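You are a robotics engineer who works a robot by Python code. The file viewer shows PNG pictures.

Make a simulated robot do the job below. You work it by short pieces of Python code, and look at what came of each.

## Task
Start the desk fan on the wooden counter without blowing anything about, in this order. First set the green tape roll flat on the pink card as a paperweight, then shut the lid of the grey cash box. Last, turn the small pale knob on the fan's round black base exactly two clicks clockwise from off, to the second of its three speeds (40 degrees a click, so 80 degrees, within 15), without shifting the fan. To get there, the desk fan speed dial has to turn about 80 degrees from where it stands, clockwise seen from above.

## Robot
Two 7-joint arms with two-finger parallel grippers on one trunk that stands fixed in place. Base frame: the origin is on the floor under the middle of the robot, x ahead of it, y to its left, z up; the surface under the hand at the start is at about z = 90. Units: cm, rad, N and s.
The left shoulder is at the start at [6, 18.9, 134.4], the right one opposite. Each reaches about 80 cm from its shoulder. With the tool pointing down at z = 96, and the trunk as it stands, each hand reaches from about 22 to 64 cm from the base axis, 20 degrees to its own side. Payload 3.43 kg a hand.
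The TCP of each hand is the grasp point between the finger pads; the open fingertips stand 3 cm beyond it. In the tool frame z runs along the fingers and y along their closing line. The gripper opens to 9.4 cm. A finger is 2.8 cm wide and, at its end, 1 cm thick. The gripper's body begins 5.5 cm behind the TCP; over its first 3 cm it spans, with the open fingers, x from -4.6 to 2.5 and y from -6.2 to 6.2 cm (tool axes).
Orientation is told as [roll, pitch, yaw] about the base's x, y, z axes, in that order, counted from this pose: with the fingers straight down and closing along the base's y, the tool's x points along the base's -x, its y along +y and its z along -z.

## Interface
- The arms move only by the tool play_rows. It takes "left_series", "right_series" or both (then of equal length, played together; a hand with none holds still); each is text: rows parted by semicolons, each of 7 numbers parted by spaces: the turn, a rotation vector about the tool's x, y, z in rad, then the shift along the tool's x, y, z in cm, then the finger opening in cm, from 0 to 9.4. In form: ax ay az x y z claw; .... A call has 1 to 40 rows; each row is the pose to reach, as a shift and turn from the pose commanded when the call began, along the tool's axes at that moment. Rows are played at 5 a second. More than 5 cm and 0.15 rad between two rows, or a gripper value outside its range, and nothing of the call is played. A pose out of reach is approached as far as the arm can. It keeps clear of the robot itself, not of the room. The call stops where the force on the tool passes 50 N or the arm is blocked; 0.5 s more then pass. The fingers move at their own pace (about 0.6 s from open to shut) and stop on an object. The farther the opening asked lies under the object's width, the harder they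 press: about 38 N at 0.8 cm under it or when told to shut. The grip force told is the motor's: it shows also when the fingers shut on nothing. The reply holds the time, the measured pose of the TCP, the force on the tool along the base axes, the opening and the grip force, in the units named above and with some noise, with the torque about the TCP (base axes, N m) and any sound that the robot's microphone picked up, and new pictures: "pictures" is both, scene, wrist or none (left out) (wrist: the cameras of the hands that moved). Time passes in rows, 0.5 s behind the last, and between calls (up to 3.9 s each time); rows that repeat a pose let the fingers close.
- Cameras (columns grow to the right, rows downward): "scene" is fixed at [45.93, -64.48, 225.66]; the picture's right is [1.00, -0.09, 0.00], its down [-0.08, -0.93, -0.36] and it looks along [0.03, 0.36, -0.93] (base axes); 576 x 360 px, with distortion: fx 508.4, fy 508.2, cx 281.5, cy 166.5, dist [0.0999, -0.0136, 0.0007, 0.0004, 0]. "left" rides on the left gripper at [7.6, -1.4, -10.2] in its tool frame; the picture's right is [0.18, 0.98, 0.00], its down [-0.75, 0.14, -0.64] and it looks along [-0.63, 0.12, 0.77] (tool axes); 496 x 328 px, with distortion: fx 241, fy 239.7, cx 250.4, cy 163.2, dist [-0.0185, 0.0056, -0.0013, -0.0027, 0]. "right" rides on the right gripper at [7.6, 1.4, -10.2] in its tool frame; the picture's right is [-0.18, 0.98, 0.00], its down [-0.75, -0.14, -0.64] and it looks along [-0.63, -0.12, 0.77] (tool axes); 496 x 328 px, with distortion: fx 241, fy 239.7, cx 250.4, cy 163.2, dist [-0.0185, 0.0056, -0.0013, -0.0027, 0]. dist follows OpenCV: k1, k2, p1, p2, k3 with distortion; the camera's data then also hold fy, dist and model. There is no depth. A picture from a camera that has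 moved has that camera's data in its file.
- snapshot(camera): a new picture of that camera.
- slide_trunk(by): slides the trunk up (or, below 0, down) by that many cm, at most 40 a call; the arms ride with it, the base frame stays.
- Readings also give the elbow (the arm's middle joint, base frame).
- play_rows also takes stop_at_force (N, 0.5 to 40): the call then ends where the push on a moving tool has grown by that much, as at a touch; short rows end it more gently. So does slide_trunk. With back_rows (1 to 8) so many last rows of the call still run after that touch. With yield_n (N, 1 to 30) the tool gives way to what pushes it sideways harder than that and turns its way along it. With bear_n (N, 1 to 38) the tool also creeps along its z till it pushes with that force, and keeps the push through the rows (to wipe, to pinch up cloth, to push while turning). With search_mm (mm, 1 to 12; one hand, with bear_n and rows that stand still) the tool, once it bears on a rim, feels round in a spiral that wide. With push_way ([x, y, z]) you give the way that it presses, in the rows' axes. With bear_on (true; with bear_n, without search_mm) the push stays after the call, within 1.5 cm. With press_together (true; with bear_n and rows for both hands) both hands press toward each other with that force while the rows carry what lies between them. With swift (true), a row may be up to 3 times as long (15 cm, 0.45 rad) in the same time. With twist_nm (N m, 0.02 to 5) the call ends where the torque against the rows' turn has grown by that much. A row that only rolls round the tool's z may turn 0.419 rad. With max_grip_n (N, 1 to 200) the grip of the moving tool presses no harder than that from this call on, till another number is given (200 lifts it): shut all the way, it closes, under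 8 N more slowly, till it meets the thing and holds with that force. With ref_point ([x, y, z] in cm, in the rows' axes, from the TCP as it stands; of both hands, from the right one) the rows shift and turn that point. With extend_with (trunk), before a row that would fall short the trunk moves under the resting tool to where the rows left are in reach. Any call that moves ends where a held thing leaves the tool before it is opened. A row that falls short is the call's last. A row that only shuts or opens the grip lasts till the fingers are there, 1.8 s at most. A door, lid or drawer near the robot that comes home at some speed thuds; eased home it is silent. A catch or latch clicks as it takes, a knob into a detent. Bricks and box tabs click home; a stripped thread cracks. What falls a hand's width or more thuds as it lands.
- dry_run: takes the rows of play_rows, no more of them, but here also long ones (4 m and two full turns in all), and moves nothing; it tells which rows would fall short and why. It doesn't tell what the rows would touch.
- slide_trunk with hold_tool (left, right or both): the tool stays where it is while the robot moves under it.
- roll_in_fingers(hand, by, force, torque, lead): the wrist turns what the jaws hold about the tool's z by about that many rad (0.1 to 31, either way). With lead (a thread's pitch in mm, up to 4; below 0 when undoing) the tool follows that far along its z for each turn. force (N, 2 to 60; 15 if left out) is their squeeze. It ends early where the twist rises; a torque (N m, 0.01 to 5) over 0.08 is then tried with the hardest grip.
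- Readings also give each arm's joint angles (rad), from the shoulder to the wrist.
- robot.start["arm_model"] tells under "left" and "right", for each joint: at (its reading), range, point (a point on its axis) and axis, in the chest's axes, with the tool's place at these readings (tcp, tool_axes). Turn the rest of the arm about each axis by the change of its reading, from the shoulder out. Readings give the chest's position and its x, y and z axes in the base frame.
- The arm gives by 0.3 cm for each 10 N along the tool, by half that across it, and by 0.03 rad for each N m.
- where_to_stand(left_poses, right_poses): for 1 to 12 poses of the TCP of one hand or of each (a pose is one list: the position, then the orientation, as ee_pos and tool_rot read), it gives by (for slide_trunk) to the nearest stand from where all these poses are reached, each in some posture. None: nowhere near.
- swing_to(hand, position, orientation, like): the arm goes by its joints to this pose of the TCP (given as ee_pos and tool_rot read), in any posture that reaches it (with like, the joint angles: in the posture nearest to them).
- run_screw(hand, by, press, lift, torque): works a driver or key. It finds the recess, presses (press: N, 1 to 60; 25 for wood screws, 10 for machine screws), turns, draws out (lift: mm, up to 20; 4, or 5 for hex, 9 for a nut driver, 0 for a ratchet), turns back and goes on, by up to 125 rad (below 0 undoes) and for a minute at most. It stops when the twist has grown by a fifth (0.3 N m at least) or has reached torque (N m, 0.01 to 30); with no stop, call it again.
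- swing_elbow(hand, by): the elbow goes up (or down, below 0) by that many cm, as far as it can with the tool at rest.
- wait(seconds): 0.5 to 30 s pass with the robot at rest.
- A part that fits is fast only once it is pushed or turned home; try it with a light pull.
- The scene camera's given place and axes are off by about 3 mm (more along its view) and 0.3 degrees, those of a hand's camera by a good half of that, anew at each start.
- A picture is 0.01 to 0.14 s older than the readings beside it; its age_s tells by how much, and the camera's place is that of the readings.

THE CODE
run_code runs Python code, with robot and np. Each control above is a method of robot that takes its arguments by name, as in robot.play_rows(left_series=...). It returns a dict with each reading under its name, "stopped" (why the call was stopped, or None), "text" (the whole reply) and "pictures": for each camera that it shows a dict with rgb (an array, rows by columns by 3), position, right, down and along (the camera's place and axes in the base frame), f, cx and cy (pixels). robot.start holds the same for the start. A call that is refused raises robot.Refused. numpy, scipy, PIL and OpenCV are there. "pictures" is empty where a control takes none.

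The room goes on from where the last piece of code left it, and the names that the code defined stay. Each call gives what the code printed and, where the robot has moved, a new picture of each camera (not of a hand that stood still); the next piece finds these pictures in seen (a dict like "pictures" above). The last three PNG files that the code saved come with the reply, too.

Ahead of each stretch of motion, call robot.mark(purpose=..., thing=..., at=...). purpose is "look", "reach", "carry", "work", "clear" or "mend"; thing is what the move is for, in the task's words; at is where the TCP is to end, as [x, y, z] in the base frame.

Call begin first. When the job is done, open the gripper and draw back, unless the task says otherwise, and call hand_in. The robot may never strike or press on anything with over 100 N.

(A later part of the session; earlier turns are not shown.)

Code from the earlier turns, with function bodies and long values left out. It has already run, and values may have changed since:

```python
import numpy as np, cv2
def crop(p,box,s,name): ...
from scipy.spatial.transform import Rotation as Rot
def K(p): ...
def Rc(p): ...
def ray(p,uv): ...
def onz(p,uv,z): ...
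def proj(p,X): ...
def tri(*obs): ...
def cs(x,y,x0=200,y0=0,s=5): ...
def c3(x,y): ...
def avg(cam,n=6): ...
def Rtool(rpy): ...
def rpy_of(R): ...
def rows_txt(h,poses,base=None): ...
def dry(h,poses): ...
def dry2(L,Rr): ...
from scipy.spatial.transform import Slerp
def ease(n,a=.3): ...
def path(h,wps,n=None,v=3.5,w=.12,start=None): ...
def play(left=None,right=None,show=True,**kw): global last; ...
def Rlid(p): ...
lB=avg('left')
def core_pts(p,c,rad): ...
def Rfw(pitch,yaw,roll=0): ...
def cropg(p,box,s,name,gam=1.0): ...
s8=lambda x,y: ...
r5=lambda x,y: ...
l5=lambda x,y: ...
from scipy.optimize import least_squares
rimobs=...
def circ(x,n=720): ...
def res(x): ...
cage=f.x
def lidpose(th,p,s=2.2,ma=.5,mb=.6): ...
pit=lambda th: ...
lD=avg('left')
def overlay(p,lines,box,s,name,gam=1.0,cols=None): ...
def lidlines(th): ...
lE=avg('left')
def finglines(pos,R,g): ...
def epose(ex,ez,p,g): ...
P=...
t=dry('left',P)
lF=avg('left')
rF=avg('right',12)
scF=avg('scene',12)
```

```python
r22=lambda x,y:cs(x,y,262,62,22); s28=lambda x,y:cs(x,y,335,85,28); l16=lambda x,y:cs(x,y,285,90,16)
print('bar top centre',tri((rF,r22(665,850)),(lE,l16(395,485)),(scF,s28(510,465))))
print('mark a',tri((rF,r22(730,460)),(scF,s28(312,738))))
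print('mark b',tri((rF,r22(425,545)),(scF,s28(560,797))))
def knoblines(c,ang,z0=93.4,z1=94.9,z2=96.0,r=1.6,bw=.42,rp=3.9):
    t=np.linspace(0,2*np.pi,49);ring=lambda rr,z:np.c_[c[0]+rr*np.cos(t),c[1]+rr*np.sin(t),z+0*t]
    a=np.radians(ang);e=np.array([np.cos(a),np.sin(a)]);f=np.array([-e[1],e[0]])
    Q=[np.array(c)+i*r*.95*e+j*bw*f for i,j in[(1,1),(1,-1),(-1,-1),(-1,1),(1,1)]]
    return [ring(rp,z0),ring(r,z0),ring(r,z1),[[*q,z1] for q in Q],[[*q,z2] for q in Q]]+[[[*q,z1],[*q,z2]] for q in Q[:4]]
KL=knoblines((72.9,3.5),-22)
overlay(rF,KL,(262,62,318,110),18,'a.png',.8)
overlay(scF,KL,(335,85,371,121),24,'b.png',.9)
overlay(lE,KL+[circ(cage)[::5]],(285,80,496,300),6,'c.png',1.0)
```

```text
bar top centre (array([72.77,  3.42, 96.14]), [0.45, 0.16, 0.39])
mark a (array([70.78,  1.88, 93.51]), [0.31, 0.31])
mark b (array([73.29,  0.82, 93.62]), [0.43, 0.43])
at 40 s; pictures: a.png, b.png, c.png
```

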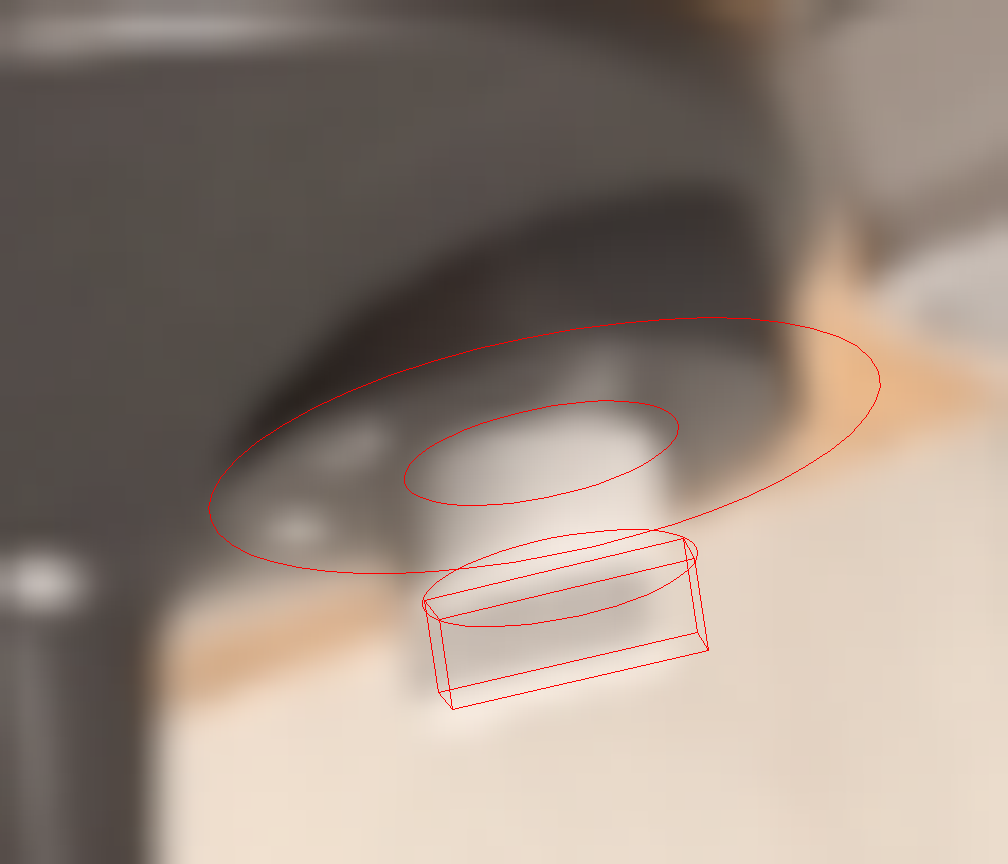

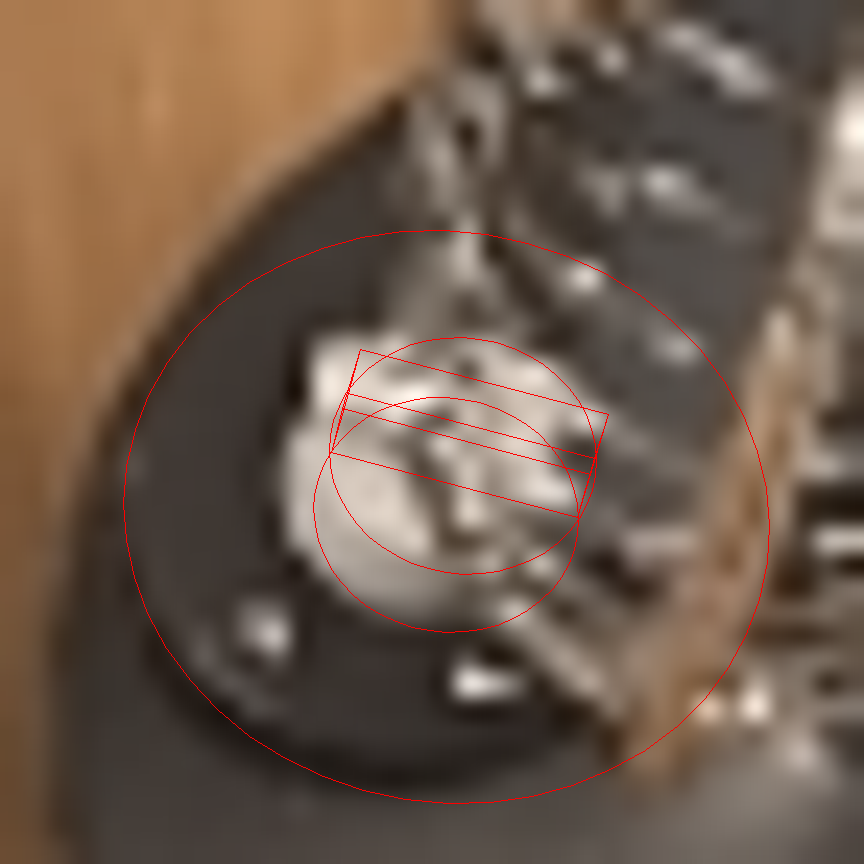

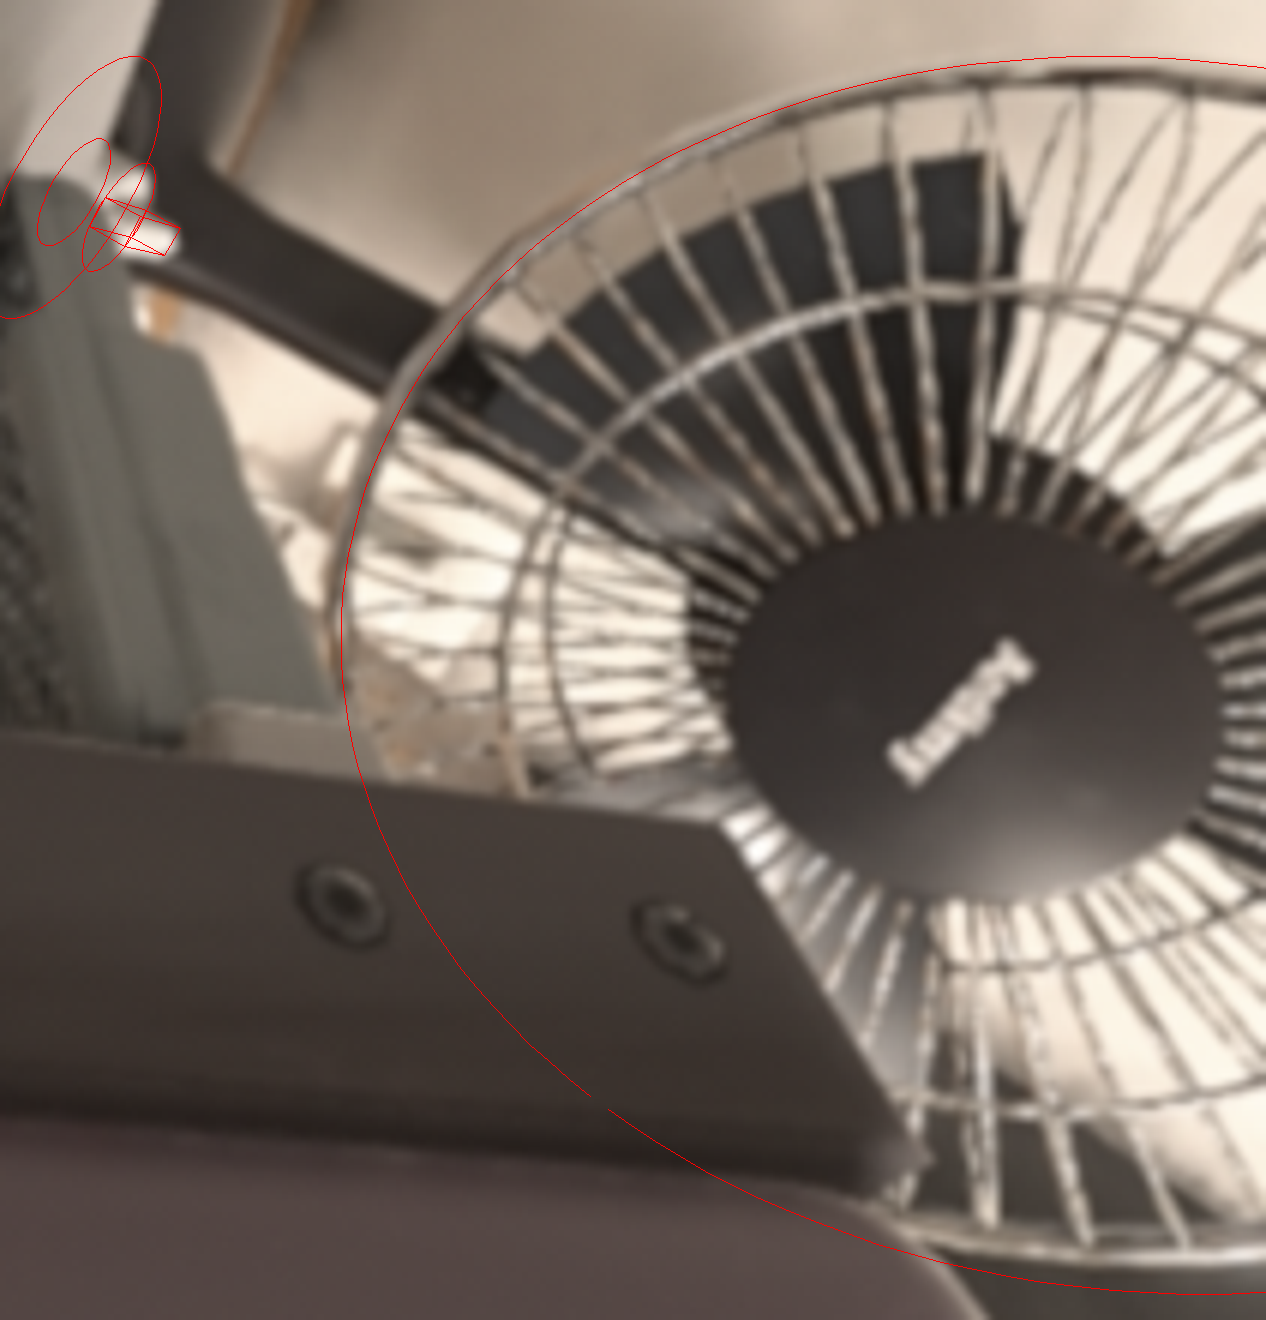

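```python
import itertools
def boxl(lo,hi,pos,R):
    V=[np.array(v) for v in itertools.product(*zip(lo,hi))]
    return [[pos+R@a,pos+R@b] for i,a in enumerate(V) for b in V[i+1:] if (a!=b).sum()==1]
def cross(v,pos,R,s=.4): return [[pos+R@(np.array(v)-s*e),pos+R@(np.array(v)+s*e)] for e in np.eye(3)]
pl,Rl=np.array(last['left_ee_pos']),Rtool(last['left_tool_rot'])
pr,Rr_=np.array(last['right_ee_pos']),Rtool(last['right_tool_rot'])
cropg(scF,(165,10,285,100),11,'a.png',.7)
cropg(scF,(245,180,345,280),11,'b.png',.7)
cropg(lB,(0,70,130,328),5,'c.png',.7)
```

```text
at 40 s; pictures: a.png, b.png, c.png
```

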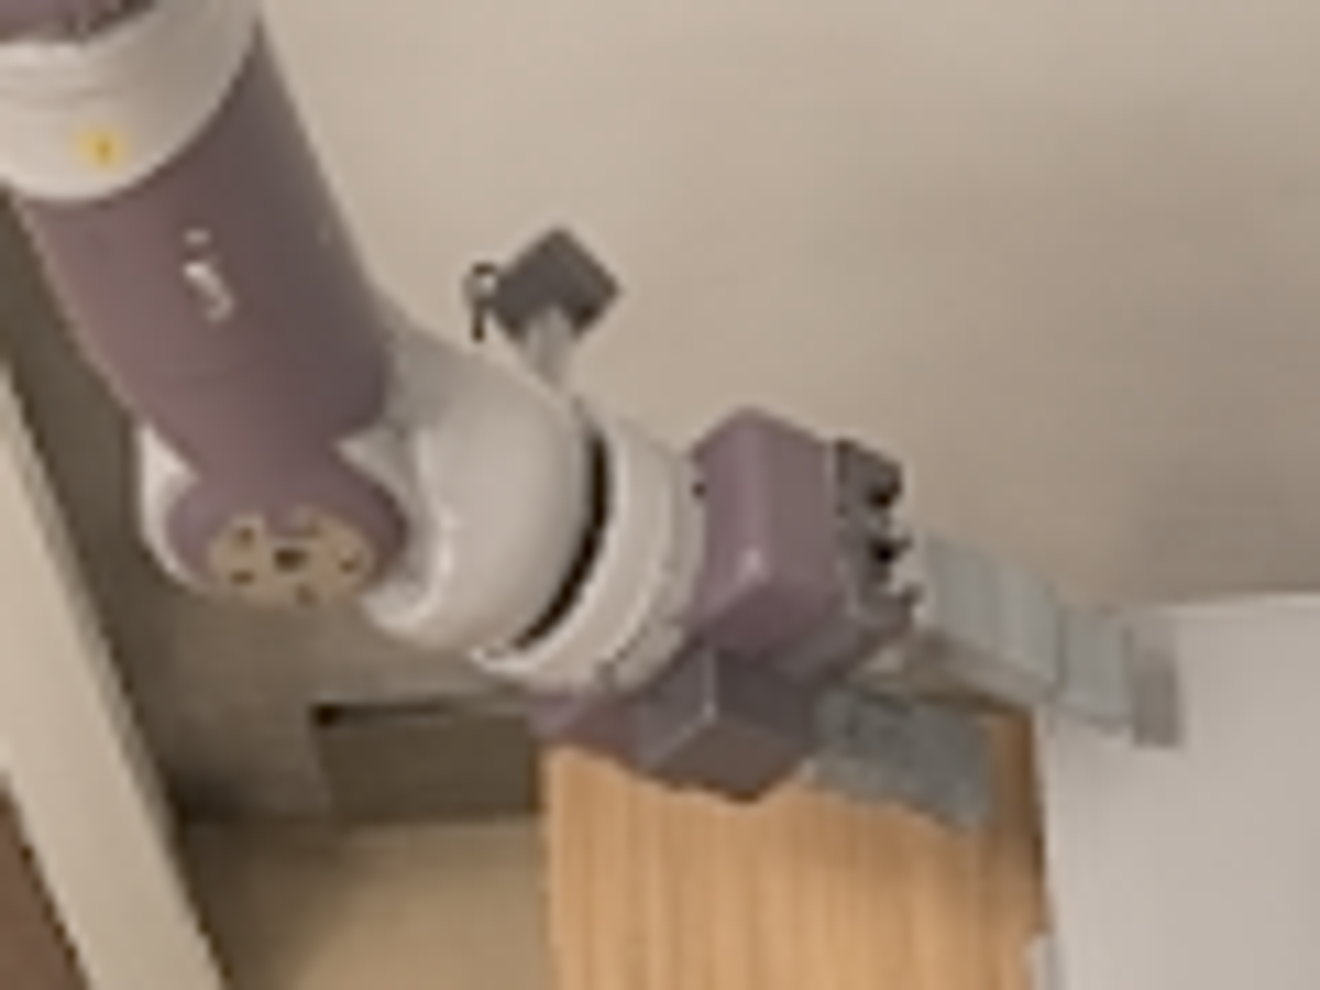

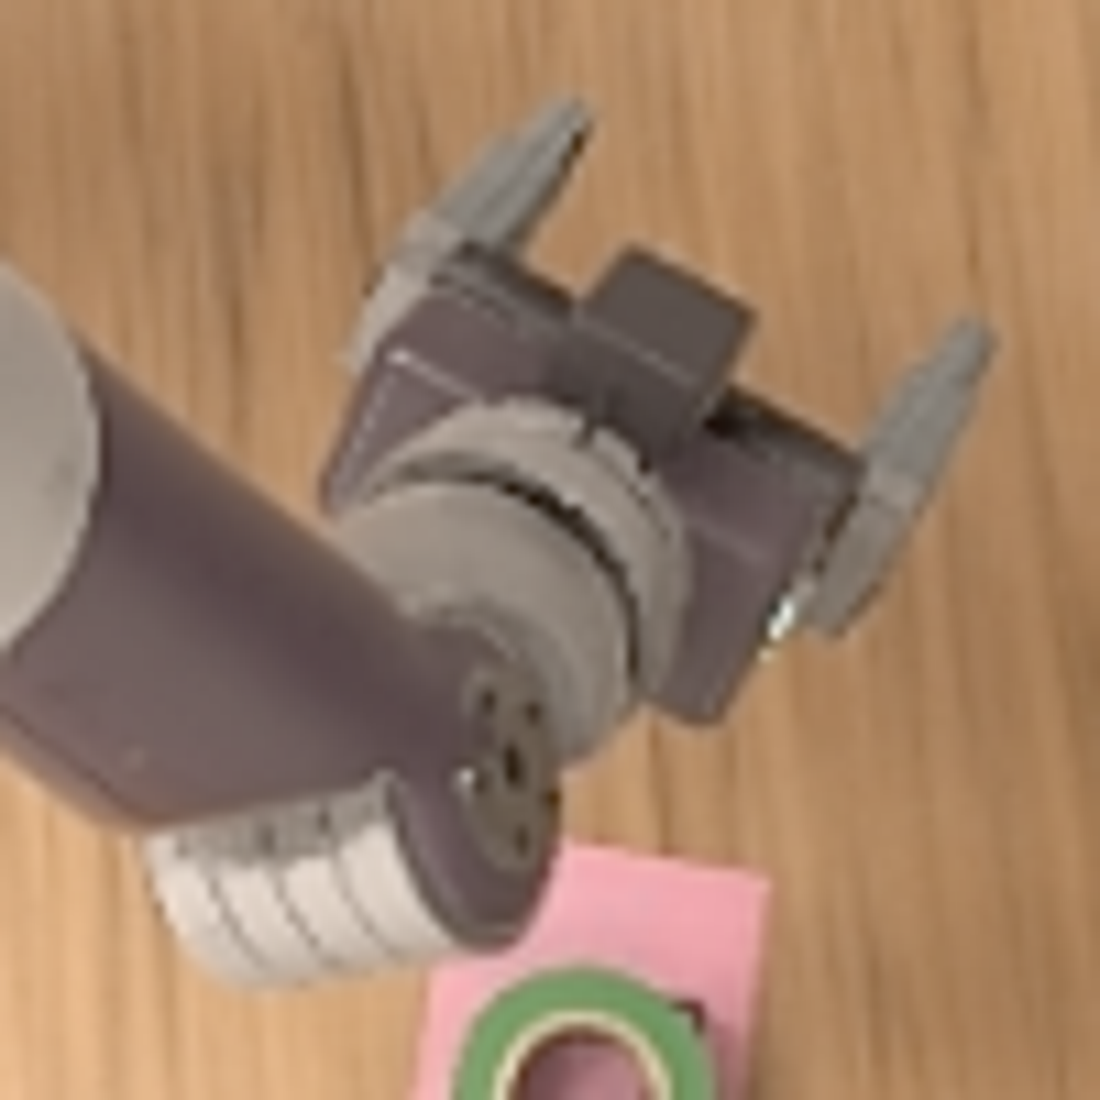

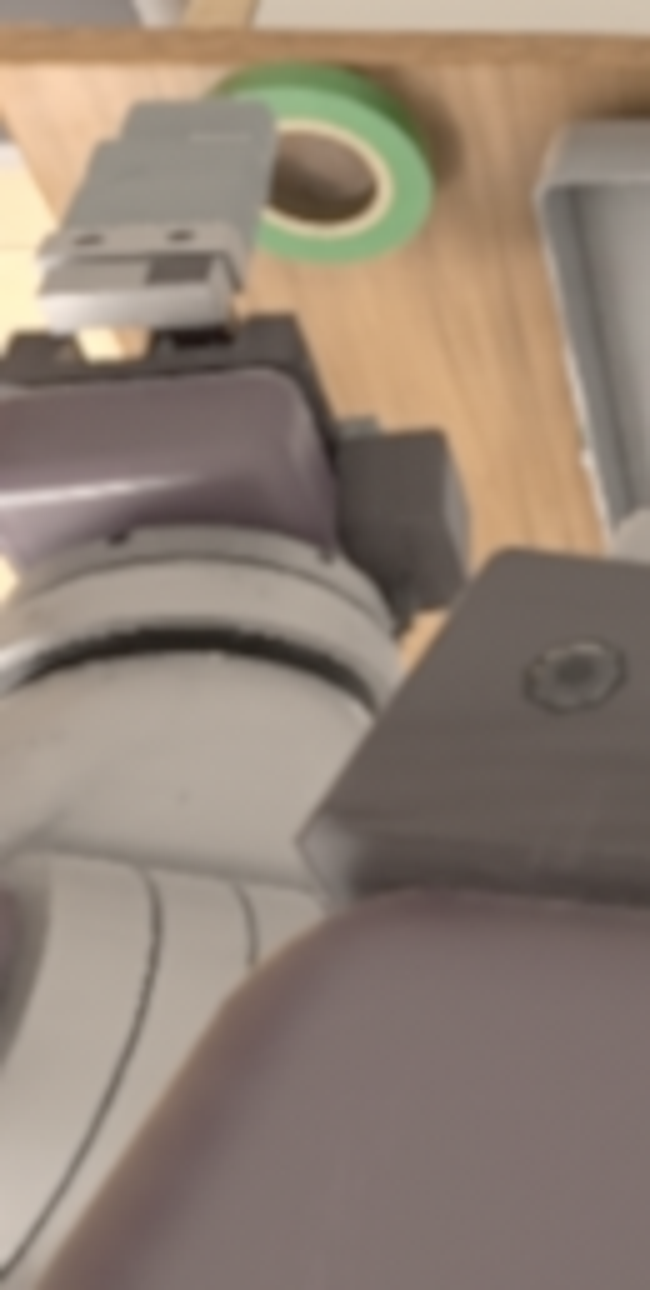

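```python
CAM={'left':(np.array([7.6,-1.4,-10.2]),np.array([[.18,.98,0],[-.75,.14,-.64],[-.63,.12,.77]]).T),'right':(np.array([7.6,1.4,-10.2]),np.array([[-.18,.98,0],[-.75,-.14,-.64],[-.63,-.12,.77]]).T)}
def parts(h,g):
    E=np.eye(3);Z=np.zeros(3)
    o={'body':((-2.5,-4.8,-9),(2.5,4.8,-5.5),Z,E),'rail':((-2.4,-4.6,-5.5),(2.4,4.6,-4.3),Z,E),'motor':((-4.6,-1.5,-8.6),(-2.5,1.5,-5.5),Z,E),'cam':((-1.3,-1.3,-2.4),(1.3,1.3,0),*CAM[h])}
    for s,n in((1,'a'),(-1,'b')):
        yy=lambda a,b:sorted([s*(g/2+a),s*(g/2+b)])
        y=yy(0,1);o['tip'+n]=((-1.4,y[0],.8),(1.4,y[1],3),Z,E)
        y=yy(0,1.5);o['fin'+n]=((-1.5,y[0],-4.3),(1.5,y[1],.8),Z,E)
    return o
def handl(h,pos,R,g):
    o=[]
    for lo,hi,c,Q in parts(h,g).values(): o+=boxl(lo,hi,pos+R@c,R@Q)
    t=np.linspace(0,2*np.pi,30)
    for z in(-9,-12,-15): o.append(pos+(R@np.c_[3.6*np.cos(t),3.6*np.sin(t),z+0*t].T).T)
    return o
overlay(scF,handl('left',pl,Rl,4.8),(165,10,285,100),10,'a.png',.7)
overlay(scF,handl('right',pr,Rr_,8.93),(245,180,345,280),9,'b.png',.7)
# cage: refit rim with left views, then hub and front ring
l6=lambda x,y:cs(x,y,285,80,6)
rimobs+=[(lE,l6(*q)) for q in[(335,620),(390,420),(520,255),(750,125),(1000,72),(1230,85),(1000,1250),(1230,1245)]]+[(lD,c3(*q)) for q in[(1000,360),(1150,340),(1300,375),(1450,440)]]
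f=least_squares(res,cage,diff_step=1e-3);cage=f.x;print(cage,np.round(f.fun,1))
nn=np.array([np.cos(cage[3])*np.cos(cage[4]),np.sin(cage[3])*np.cos(cage[4]),np.sin(cage[4])])
def cage_rings(D=4.0,e=2.6,n=9):
    o=[]
    for t in np.linspace(0,np.pi/2*.98,n):
        x=cage.copy();x[5]=cage[5]*np.cos(t)**(2/e);x[:3]-=nn*D*np.sin(t)**(2/e);o.append(circ(x,120))
    return o
overlay(rF,cage_rings(),(230,110,340,200),10,'c.png',.8)
```

```text
[ 75.58    2.327 116.142  -0.379   0.032  13.054] [ 3.2  0.1  1.   0.9  0.8  0.3  0.1  1.2  1.   0.   0.2  0.9  0.3  0.6
  0.1  0.3  0.1  0.1  0.3  0.6  1.7  1.   0.5  2.1  0.1  3.1  0.1 -0.1]
at 40 s; pictures: a.png, b.png, c.png
```

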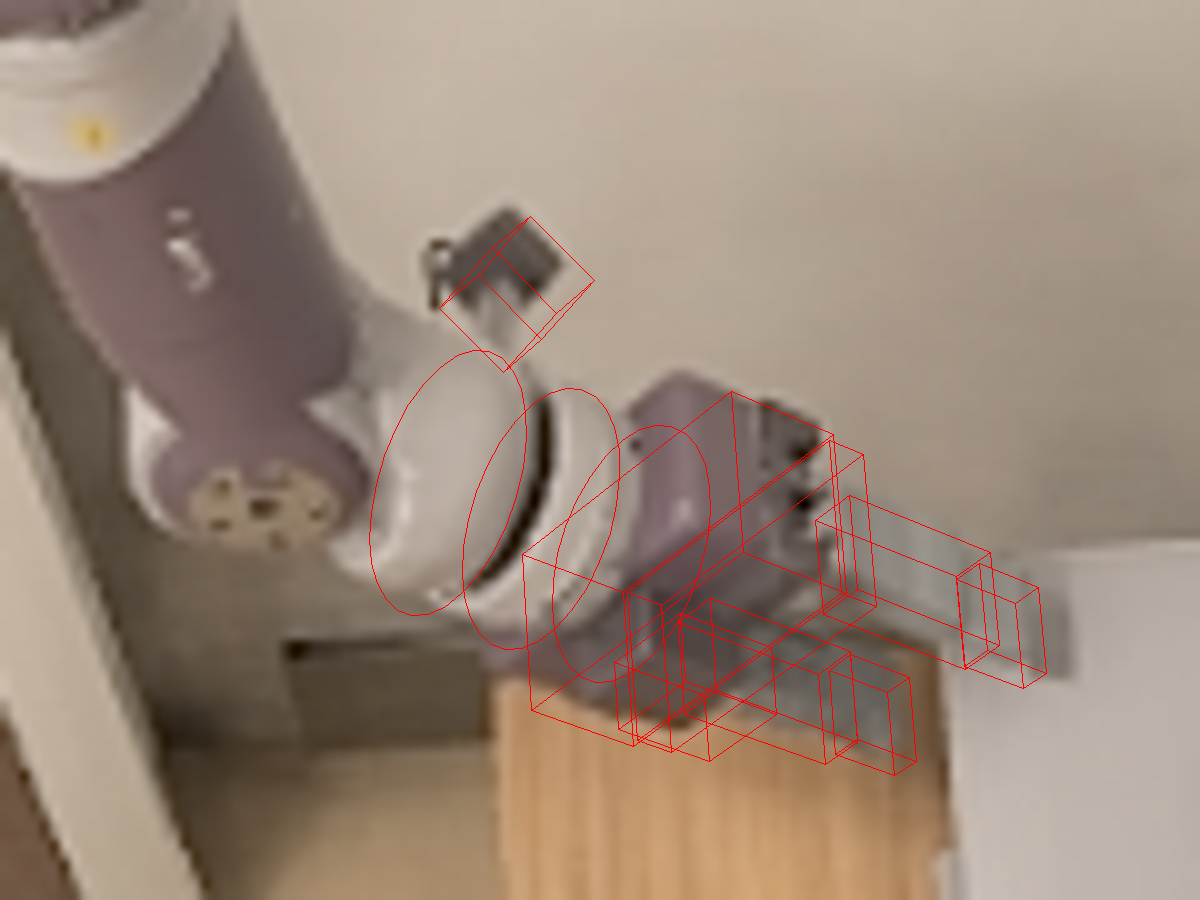

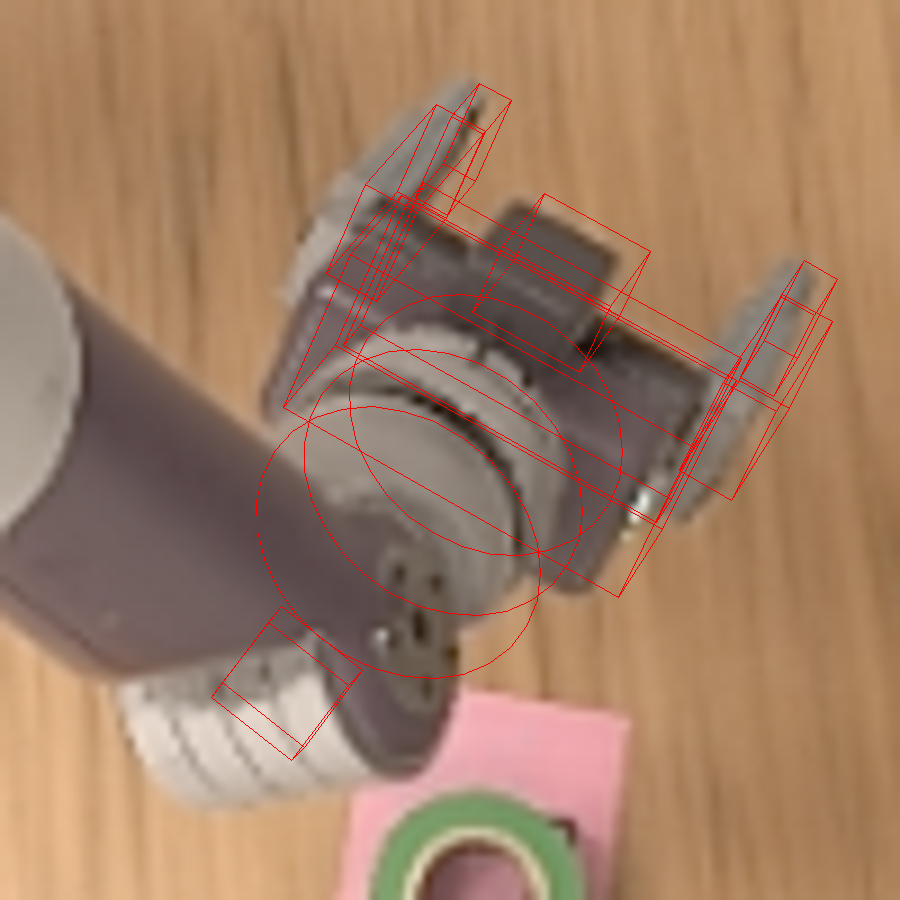

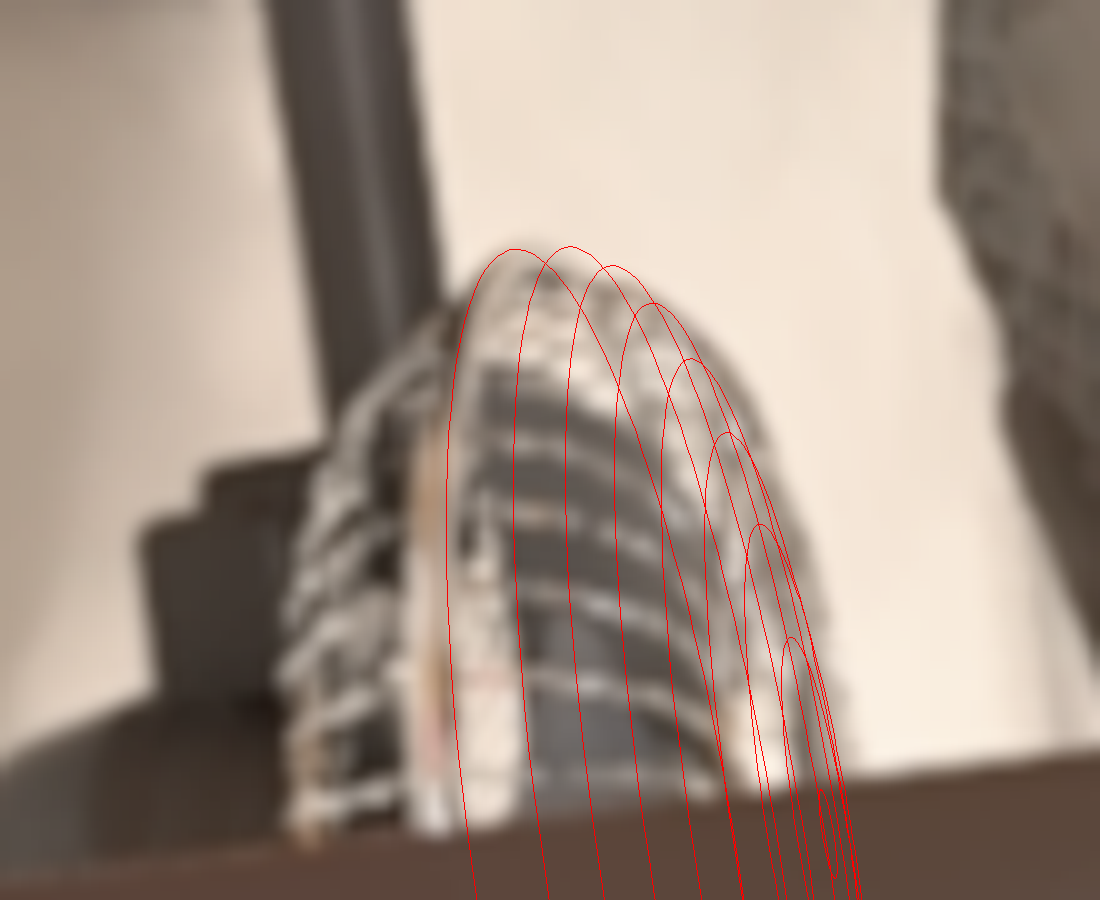

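```python
from scipy.spatial import cKDTree
def surf(lo,hi,st=.4):
    ax=[np.linspace(a,b,max(2,int((b-a)/st)+1)) for a,b in zip(lo,hi)]
    G=np.stack(np.meshgrid(*ax,indexing='ij'),-1).reshape(-1,3)
    return G[(np.isclose(G,lo)|np.isclose(G,hi)).any(1)]
def cloud(h,g):
    pp=parts(h,g); b=pp['body']; pp['body']=((-2.5,-4.8,-9.6),b[1],b[2],b[3])
    o={k:c+surf(lo,hi)@Q.T for k,(lo,hi,c,Q) in pp.items()}
    t=np.linspace(0,2*np.pi,40); o['wrist']=np.vstack([np.c_[3.8*np.cos(t),3.8*np.sin(t),z+0*t] for z in np.arange(-9.5,-24,-1)])
    return o
cg=cage.copy(); cage[5]=13.3
cpts=[]
for t in np.linspace(0,np.pi/2*.999,60):
    x=cage.copy();x[5]=cage[5]*np.cos(t)**(2/2.6);x[:3]-=nn*4.35*np.sin(t)**(2/2.6);cpts.append(circ(x,300))
cage=cg; CT=cKDTree(np.vstack(cpts))
def dbox(X,lo,hi):
    q=np.maximum(np.array(lo)-X,X-np.array(hi)); return np.linalg.norm(np.maximum(q,0),axis=1)+np.minimum(q.max(1),0)
def clear(cl,pos,R):
    bc=(99,'');bb=(99,'')
    for k,v in cl.items():
        X=pos+v@R.T
        bc=min(bc,(round(float(CT.query(X,distance_upper_bound=3)[0].min()),2),k))
        bb=min(bb,(round(float(min(dbox(X,(46.6,-8.3,90),(63.3,16.5,97.7)).min(),dbox(X,(54,-1.5,90),(56,10,98.8)).min())),2),k))
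    return bc,bb
KC=np.array([72.8,3.3])
def kpose(p,psi,up,d=.5,zc=93.8,kc=None):
    kc=KC if kc is None else kc
    R=Rfw(p,psi,180 if up else 0); e=np.array([np.cos(np.radians(psi)),np.sin(np.radians(psi))])
    C=np.array([*(kc-d*e),zc]); return C-R@np.array([-1.4 if up else 1.4,0,3]),R
cl=cloud('left',4.5)
for up,ps in((0,(28,32,36,40)),(1,(42,45,48,51))):
    for p in ps:
        print('up',up,'p',p)
        for psi in(40,30,20,0,-20,-40,-50,-60):
            pos,R=kpose(p,psi,up); w=pos-20.5*R[:,2]
            print('   ',psi,clear(cl,pos,R),'reach %.1f'%np.hypot(w[0]-6.2,w[1]-18.9))
```

```text
up 0 p 28
    40 ((0.01, 'wrist'), (3.53, 'rail')) reach 62.8
    30 ((0.03, 'wrist'), (3.54, 'cam')) reach 61.3
    20 ((0.03, 'body'), (3.54, 'cam')) reach 60.1
    0 ((0.04, 'motor'), (3.54, 'cam')) reach 58.4
    -20 ((0.03, 'motor'), (3.54, 'cam')) reach 58.2
    -40 ((0.05, 'motor'), (3.53, 'rail')) reach 59.4
    -50 ((0.06, 'motor'), (3.55, 'rail')) reach 60.5
    -60 ((0.01, 'motor'), (3.74, 'rail')) reach 61.8
up 0 p 32
    40 ((0.06, 'wrist'), (2.66, 'cam')) reach 62.1
    30 ((0.03, 'body'), (2.66, 'cam')) reach 60.4
    20 ((0.02, 'motor'), (2.66, 'cam')) reach 58.9
    0 ((0.16, 'motor'), (2.62, 'cam')) reach 57.0
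    -20 ((0.57, 'motor'), (2.66, 'cam')) reach 56.7
    -40 ((0.21, 'motor'), (2.66, 'cam')) reach 58.1
    -50 ((0.03, 'motor'), (2.73, 'cam')) reach 59.4
    -60 ((0.03, 'motor'), (2.96, 'cam')) reach 61.0
up 0 p 36
    40 ((0.04, 'body'), (1.75, 'cam')) reach 61.4
    30 ((0.02, 'body'), (1.75, 'cam')) reach 59.5
    20 ((0.25, 'motor'), (1.75, 'cam')) reach 57.8
    0 ((0.73, 'motor'), (1.45, 'cam')) reach 55.7
    -20 ((1.19, 'motor'), (1.75, 'cam')) reach 55.3
    -40 ((0.8, 'motor'), (1.75, 'cam')) reach 57.0
    -50 ((0.56, 'motor'), (1.8, 'cam')) reach 58.4
    -60 ((0.33, 'motor'), (2.05, 'cam')) reach 60.2
up 0 p 40
    40 ((0.06, 'body'), (0.81, 'cam')) reach 60.8
    30 ((0.46, 'motor'), (0.81, 'cam')) reach 58.7
    20 ((0.76, 'motor'), (0.81, 'cam')) reach 56.8
    0 ((1.35, 'motor'), (0.36, 'cam')) reach 54.4
    -20 ((1.85, 'motor'), (0.74, 'cam')) reach 54.0
    -40 ((1.43, 'motor'), (0.81, 'cam')) reach 55.8
    -50 ((1.14, 'motor'), (0.83, 'cam')) reach 57.4
    -60 ((0.85, 'motor'), (1.12, 'cam')) reach 59.4
up 1 p 42
    40 ((0.06, 'cam'), (1.78, 'motor')) reach 60.5
    30 ((0.05, 'cam'), (1.23, 'motor')) reach 58.3
    20 ((0.13, 'cam'), (0.89, 'motor')) reach 56.3
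    0 ((0.22, 'cam'), (0.88, 'motor')) reach 53.7
    -20 ((0.14, 'cam'), (0.89, 'motor')) reach 53.4
    -40 ((0.02, 'cam'), (1.78, 'motor')) reach 55.3
    -50 ((0.06, 'cam'), (2.14, 'body')) reach 57.0
    -60 ((0.08, 'cam'), (2.49, 'body')) reach 59.1
up 1 p 45
    40 ((0.3, 'cam'), (1.35, 'motor')) reach 60.1
    30 ((0.56, 'cam'), (0.77, 'motor')) reach 57.7
    20 ((0.78, 'cam'), (0.48, 'motor')) reach 55.6
    0 ((1.03, 'cam'), (0.44, 'motor')) reach 52.8
    -20 ((1.05, 'cam'), (0.48, 'motor')) reach 52.4
    -40 ((0.39, 'cam'), (1.35, 'motor')) reach 54.5
    -50 ((0.05, 'cam'), (1.75, 'body')) reach 56.3
    -60 ((0.02, 'cam'), (2.16, 'body')) reach 58.6
up 1 p 48
    40 ((0.73, 'cam'), (0.89, 'motor')) reach 59.8
    30 ((1.1, 'cam'), (0.33, 'motor')) reach 57.2
    20 ((1.41, 'cam'), (0.0, 'motor')) reach 54.9
    0 ((1.81, 'cam'), (0.0, 'motor')) reach 52.0
    -20 ((1.9, 'cam'), (0.0, 'motor')) reach 51.5
    -40 ((1.3, 'cam'), (0.89, 'motor')) reach 53.8
    -50 ((0.59, 'cam'), (1.37, 'body')) reach 55.7
    -60 ((0.07, 'cam'), (1.84, 'body')) reach 58.1
up 1 p 51
    40 ((1.18, 'cam'), (0.42, 'motor')) reach 59.4
    30 ((1.66, 'cam'), (-0.04, 'motor')) reach 56.7
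    20 ((2.06, 'cam'), (-0.23, 'motor')) reach 54.3
    0 ((2.6, 'cam'), (-0.31, 'motor')) reach 51.2
    -20 ((2.74, 'cam'), (-0.23, 'motor')) reach 50.7
    -40 ((2.13, 'cam'), (0.42, 'motor')) reach 53.1
    -50 ((1.44, 'cam'), (1.01, 'body')) reach 55.1
    -60 ((0.6, 'cam'), (1.54, 'body')) reach 57.7
at 40 s; pictures: none, as the robot has not moved
```

```python
for p in(38,39.5):
  for psi0 in(22,27):
    for dz in(10,13,16,19):
        W=[([43.5,12.5,105],Rlid(47),4.8)]
        g,R=kpose(p,psi0,0)
        W+=[(g-10*R[:,2]+[0,0,dz],R,4.8)]
        P=path('left',W,n=20)+[(kpose(p,psi,0)[0]+[0,0,dz],kpose(p,psi,0)[1],4.8) for psi in np.linspace(psi0,psi0-84,13)]
        print(p,psi0,dz,dry('left',P)[:230])
g,R=kpose(39,24,0)
for s in range(0,12): print(s,clear(cl,g-s*R[:,2],R))
```

```text
38 22 10 left hand would fall short: row 33 (row 33: the arm is stretched; short by 0.4 cm and 0.157 rad; no clear posture reaches the last pose from here; it does with the tool turned by [0.192, -0.367, 0.332] rad about the base axes; wit
38 22 13 left hand would fall short: row 33 (row 33: joint 6 at its end (1 is at the shoulder); short by 0.3 cm and 0.122 rad; no clear posture reaches the last pose from here; it does with the tool turned by [0.192, -0.367, 0.332] rad abo
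38 22 16 left hand would fall short: row 33 (row 33: joint 6 at its end (1 is at the shoulder); short by 0.3 cm and 0.087 rad; no clear posture reaches the last pose from here; it does with the tool turned by [0.192, -0.367, 0.332] rad abo
38 22 19 left hand would fall short: row 33 (row 33: joint 6 at its end (1 is at the shoulder); short by 0.2 cm and 0.105 rad; no clear posture reaches the last pose from here; it does with the tool turned by [0.192, -0.367, 0.332] rad abo
38 27 10 left hand would fall short: row 33 (row 33: the arm is stretched; short by 0.2 cm and 0.07 rad; the last pose is in reach with the trunk moved by -5.0 cm; with extend_with the robot looks for a place from which the rows are in rea
38 27 13 every row is in reach
38 27 16 every row is in reach
38 27 19 every row is in reach
39.5 22 10 left hand would fall short: row 33 (row 33: the arm is stretched; short by 0.3 cm and 0.14 rad; no clear posture reaches the last pose from here; it does with the tool turned by [0.192, -0.349, 0.332] rad about the base axes; with
39.5 22 13 left hand would fall short: row 33 (row 33: joint 6 at its end (1 is at the shoulder); short by 0.2 cm and 0.105 rad; no clear posture reaches the last pose from here; it does with the tool turned by [0.192, -0.349, 0.332] rad abo
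39.5 22 16 left hand would fall short: row 33 (row 33: joint 6 at its end (1 is at the shoulder); short by 0.1 cm and 0.07 rad; no clear posture reaches the last pose from here; it does with the tool turned by [0.192, -0.349, 0.332] rad abou
39.5 22 19 left hand would fall short: row 33 (row 33: joint 6 at its end (1 is at the shoulder); short by 0.3 cm and 0.07 rad; no clear posture reaches the last pose from here; it does with the tool turned by [0.192, -0.349, 0.332] rad abou
39.5 27 10 left hand would fall short: row 33 (row 33: the arm is stretched; short by 0.1 cm and 0.052 rad; the last pose is in reach with the trunk moved by -5.0 cm; with extend_with the robot looks for a place from which the rows are in re
39.5 27 13 every row is in reach
39.5 27 16 every row is in reach
39.5 27 19 every row is in reach
0 ((0.52, 'motor'), (1.05, 'cam'))
1 ((0.57, 'motor'), (1.83, 'cam'))
2 ((0.71, 'motor'), (2.6, 'cam'))
3 ((0.92, 'motor'), (3.38, 'cam'))
4 ((1.13, 'body'), (3.63, 'fina'))
5 ((1.27, 'rail'), (3.63, 'fina'))
6 ((1.45, 'rail'), (3.64, 'fina'))
7 ((1.69, 'rail'), (3.85, 'fina'))
8 ((1.97, 'rail'), (3.89, 'tipa'))
9 ((2.29, 'rail'), (4.01, 'tipa'))
10 ((2.41, 'finb'), (4.34, 'tipa'))
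11 ((2.57, 'tipb'), (4.85, 'tipa'))
at 40 s; pictures: scene
```

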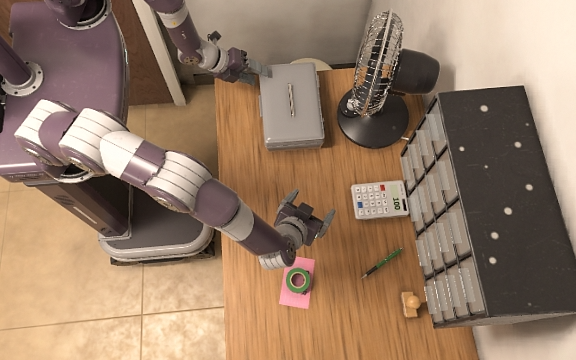

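```python
g,R=kpose(39,25,0)
pre=g-9*R[:,2]
P=path('left',[([44.4,12.4,104.5],Rlid(46),4.8),([54,6,108],Slerp([0,1],Rot.from_matrix([Rlid(46),R]))(.6).as_matrix(),4.8),(pre,R,4.8)],w=.125)
print(len(P),pre,[min(clear(cl,p_,R_)[k][0] for p_,R_,_ in P) for k in(0,1)])
t=dry('left',P);print(t)
if 'every row' in t:
    robot.mark(purpose='reach',thing='small pale knob on the fan base',at=list(g))
    r=play(left=P)
```

```text
22 [ 66.489   0.357 104.007] [2.16, 1.17]
every row is in reach
time_s: 45.1
left_ee_pos: [66.48, 0.39, 103.96]
left_tool_rot: [-0.002, -0.675, 0.435]
left_contact_force: [-0.4, -1.2, -0.5]
left_wrist_torque: [0.0, -0.05, 0.01]
left_grip_width: 4.79
left_grasp_force: 0.0
left_joint angles: [-0.454, 1.297, 0.347, 0.614, -0.946, 0.639, 1.604]
left_elbow: [33.64, 5.16, 134.66]
right_ee_pos: [56.06, -31.09, 109.06]
right_tool_rot: [-0.001, -0.841, 0.958]
right_contact_force: [0.2, 0.4, 0.5]
right_wrist_torque: [0.01, 0.0, -0.01]
right_grip_width: 8.93
right_grasp_force: 0.0
right_joint angles: [0.539, 0.946, 0.496, 1.075, 1.138, 0.96, -2.353]
right_elbow: [30.76, -33.67, 142.73]
left joints allow a turn about the tool's z of: [4.712, -1.571]
trunk travel left (down, up): [-91.7, 7.3]
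chest position: [0.3, -0.06, 134.9]
chest axes: [[1.0, 0.0, -0.0026], [0.0, 1.0, 0.0014], [0.0026, -0.0014, 1.0]]
at 45 s; pictures: scene, left
```

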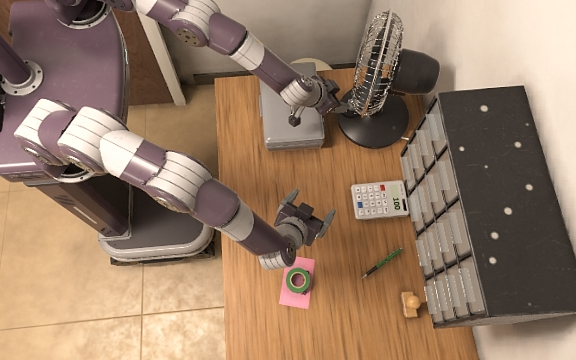

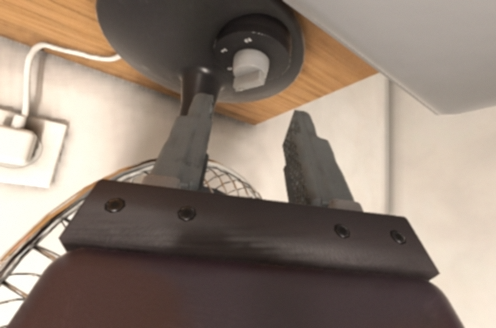

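```python
lG=avg('left',10);rG=avg('right',10);scG=avg('scene')
cropg(lG,(205,5,305,105),11,'a.png',.7)
overlay(lG,knoblines(KC,-22,93.45,95.1,96.1,1.45,.42,3.5),(205,5,305,105),11,'b.png',.7)
pl,Rl=np.array(last['left_ee_pos']),Rtool(last['left_tool_rot'])
overlay(rG,handl('left',pl,Rl,4.8)+boxl((46.6,-8.3,90),(63.3,16.5,97.7),np.zeros(3),np.eye(3)),(256,0,476,200),6,'c.png',.7)
```

```text
at 45 s; pictures: a.png, b.png, c.png
```

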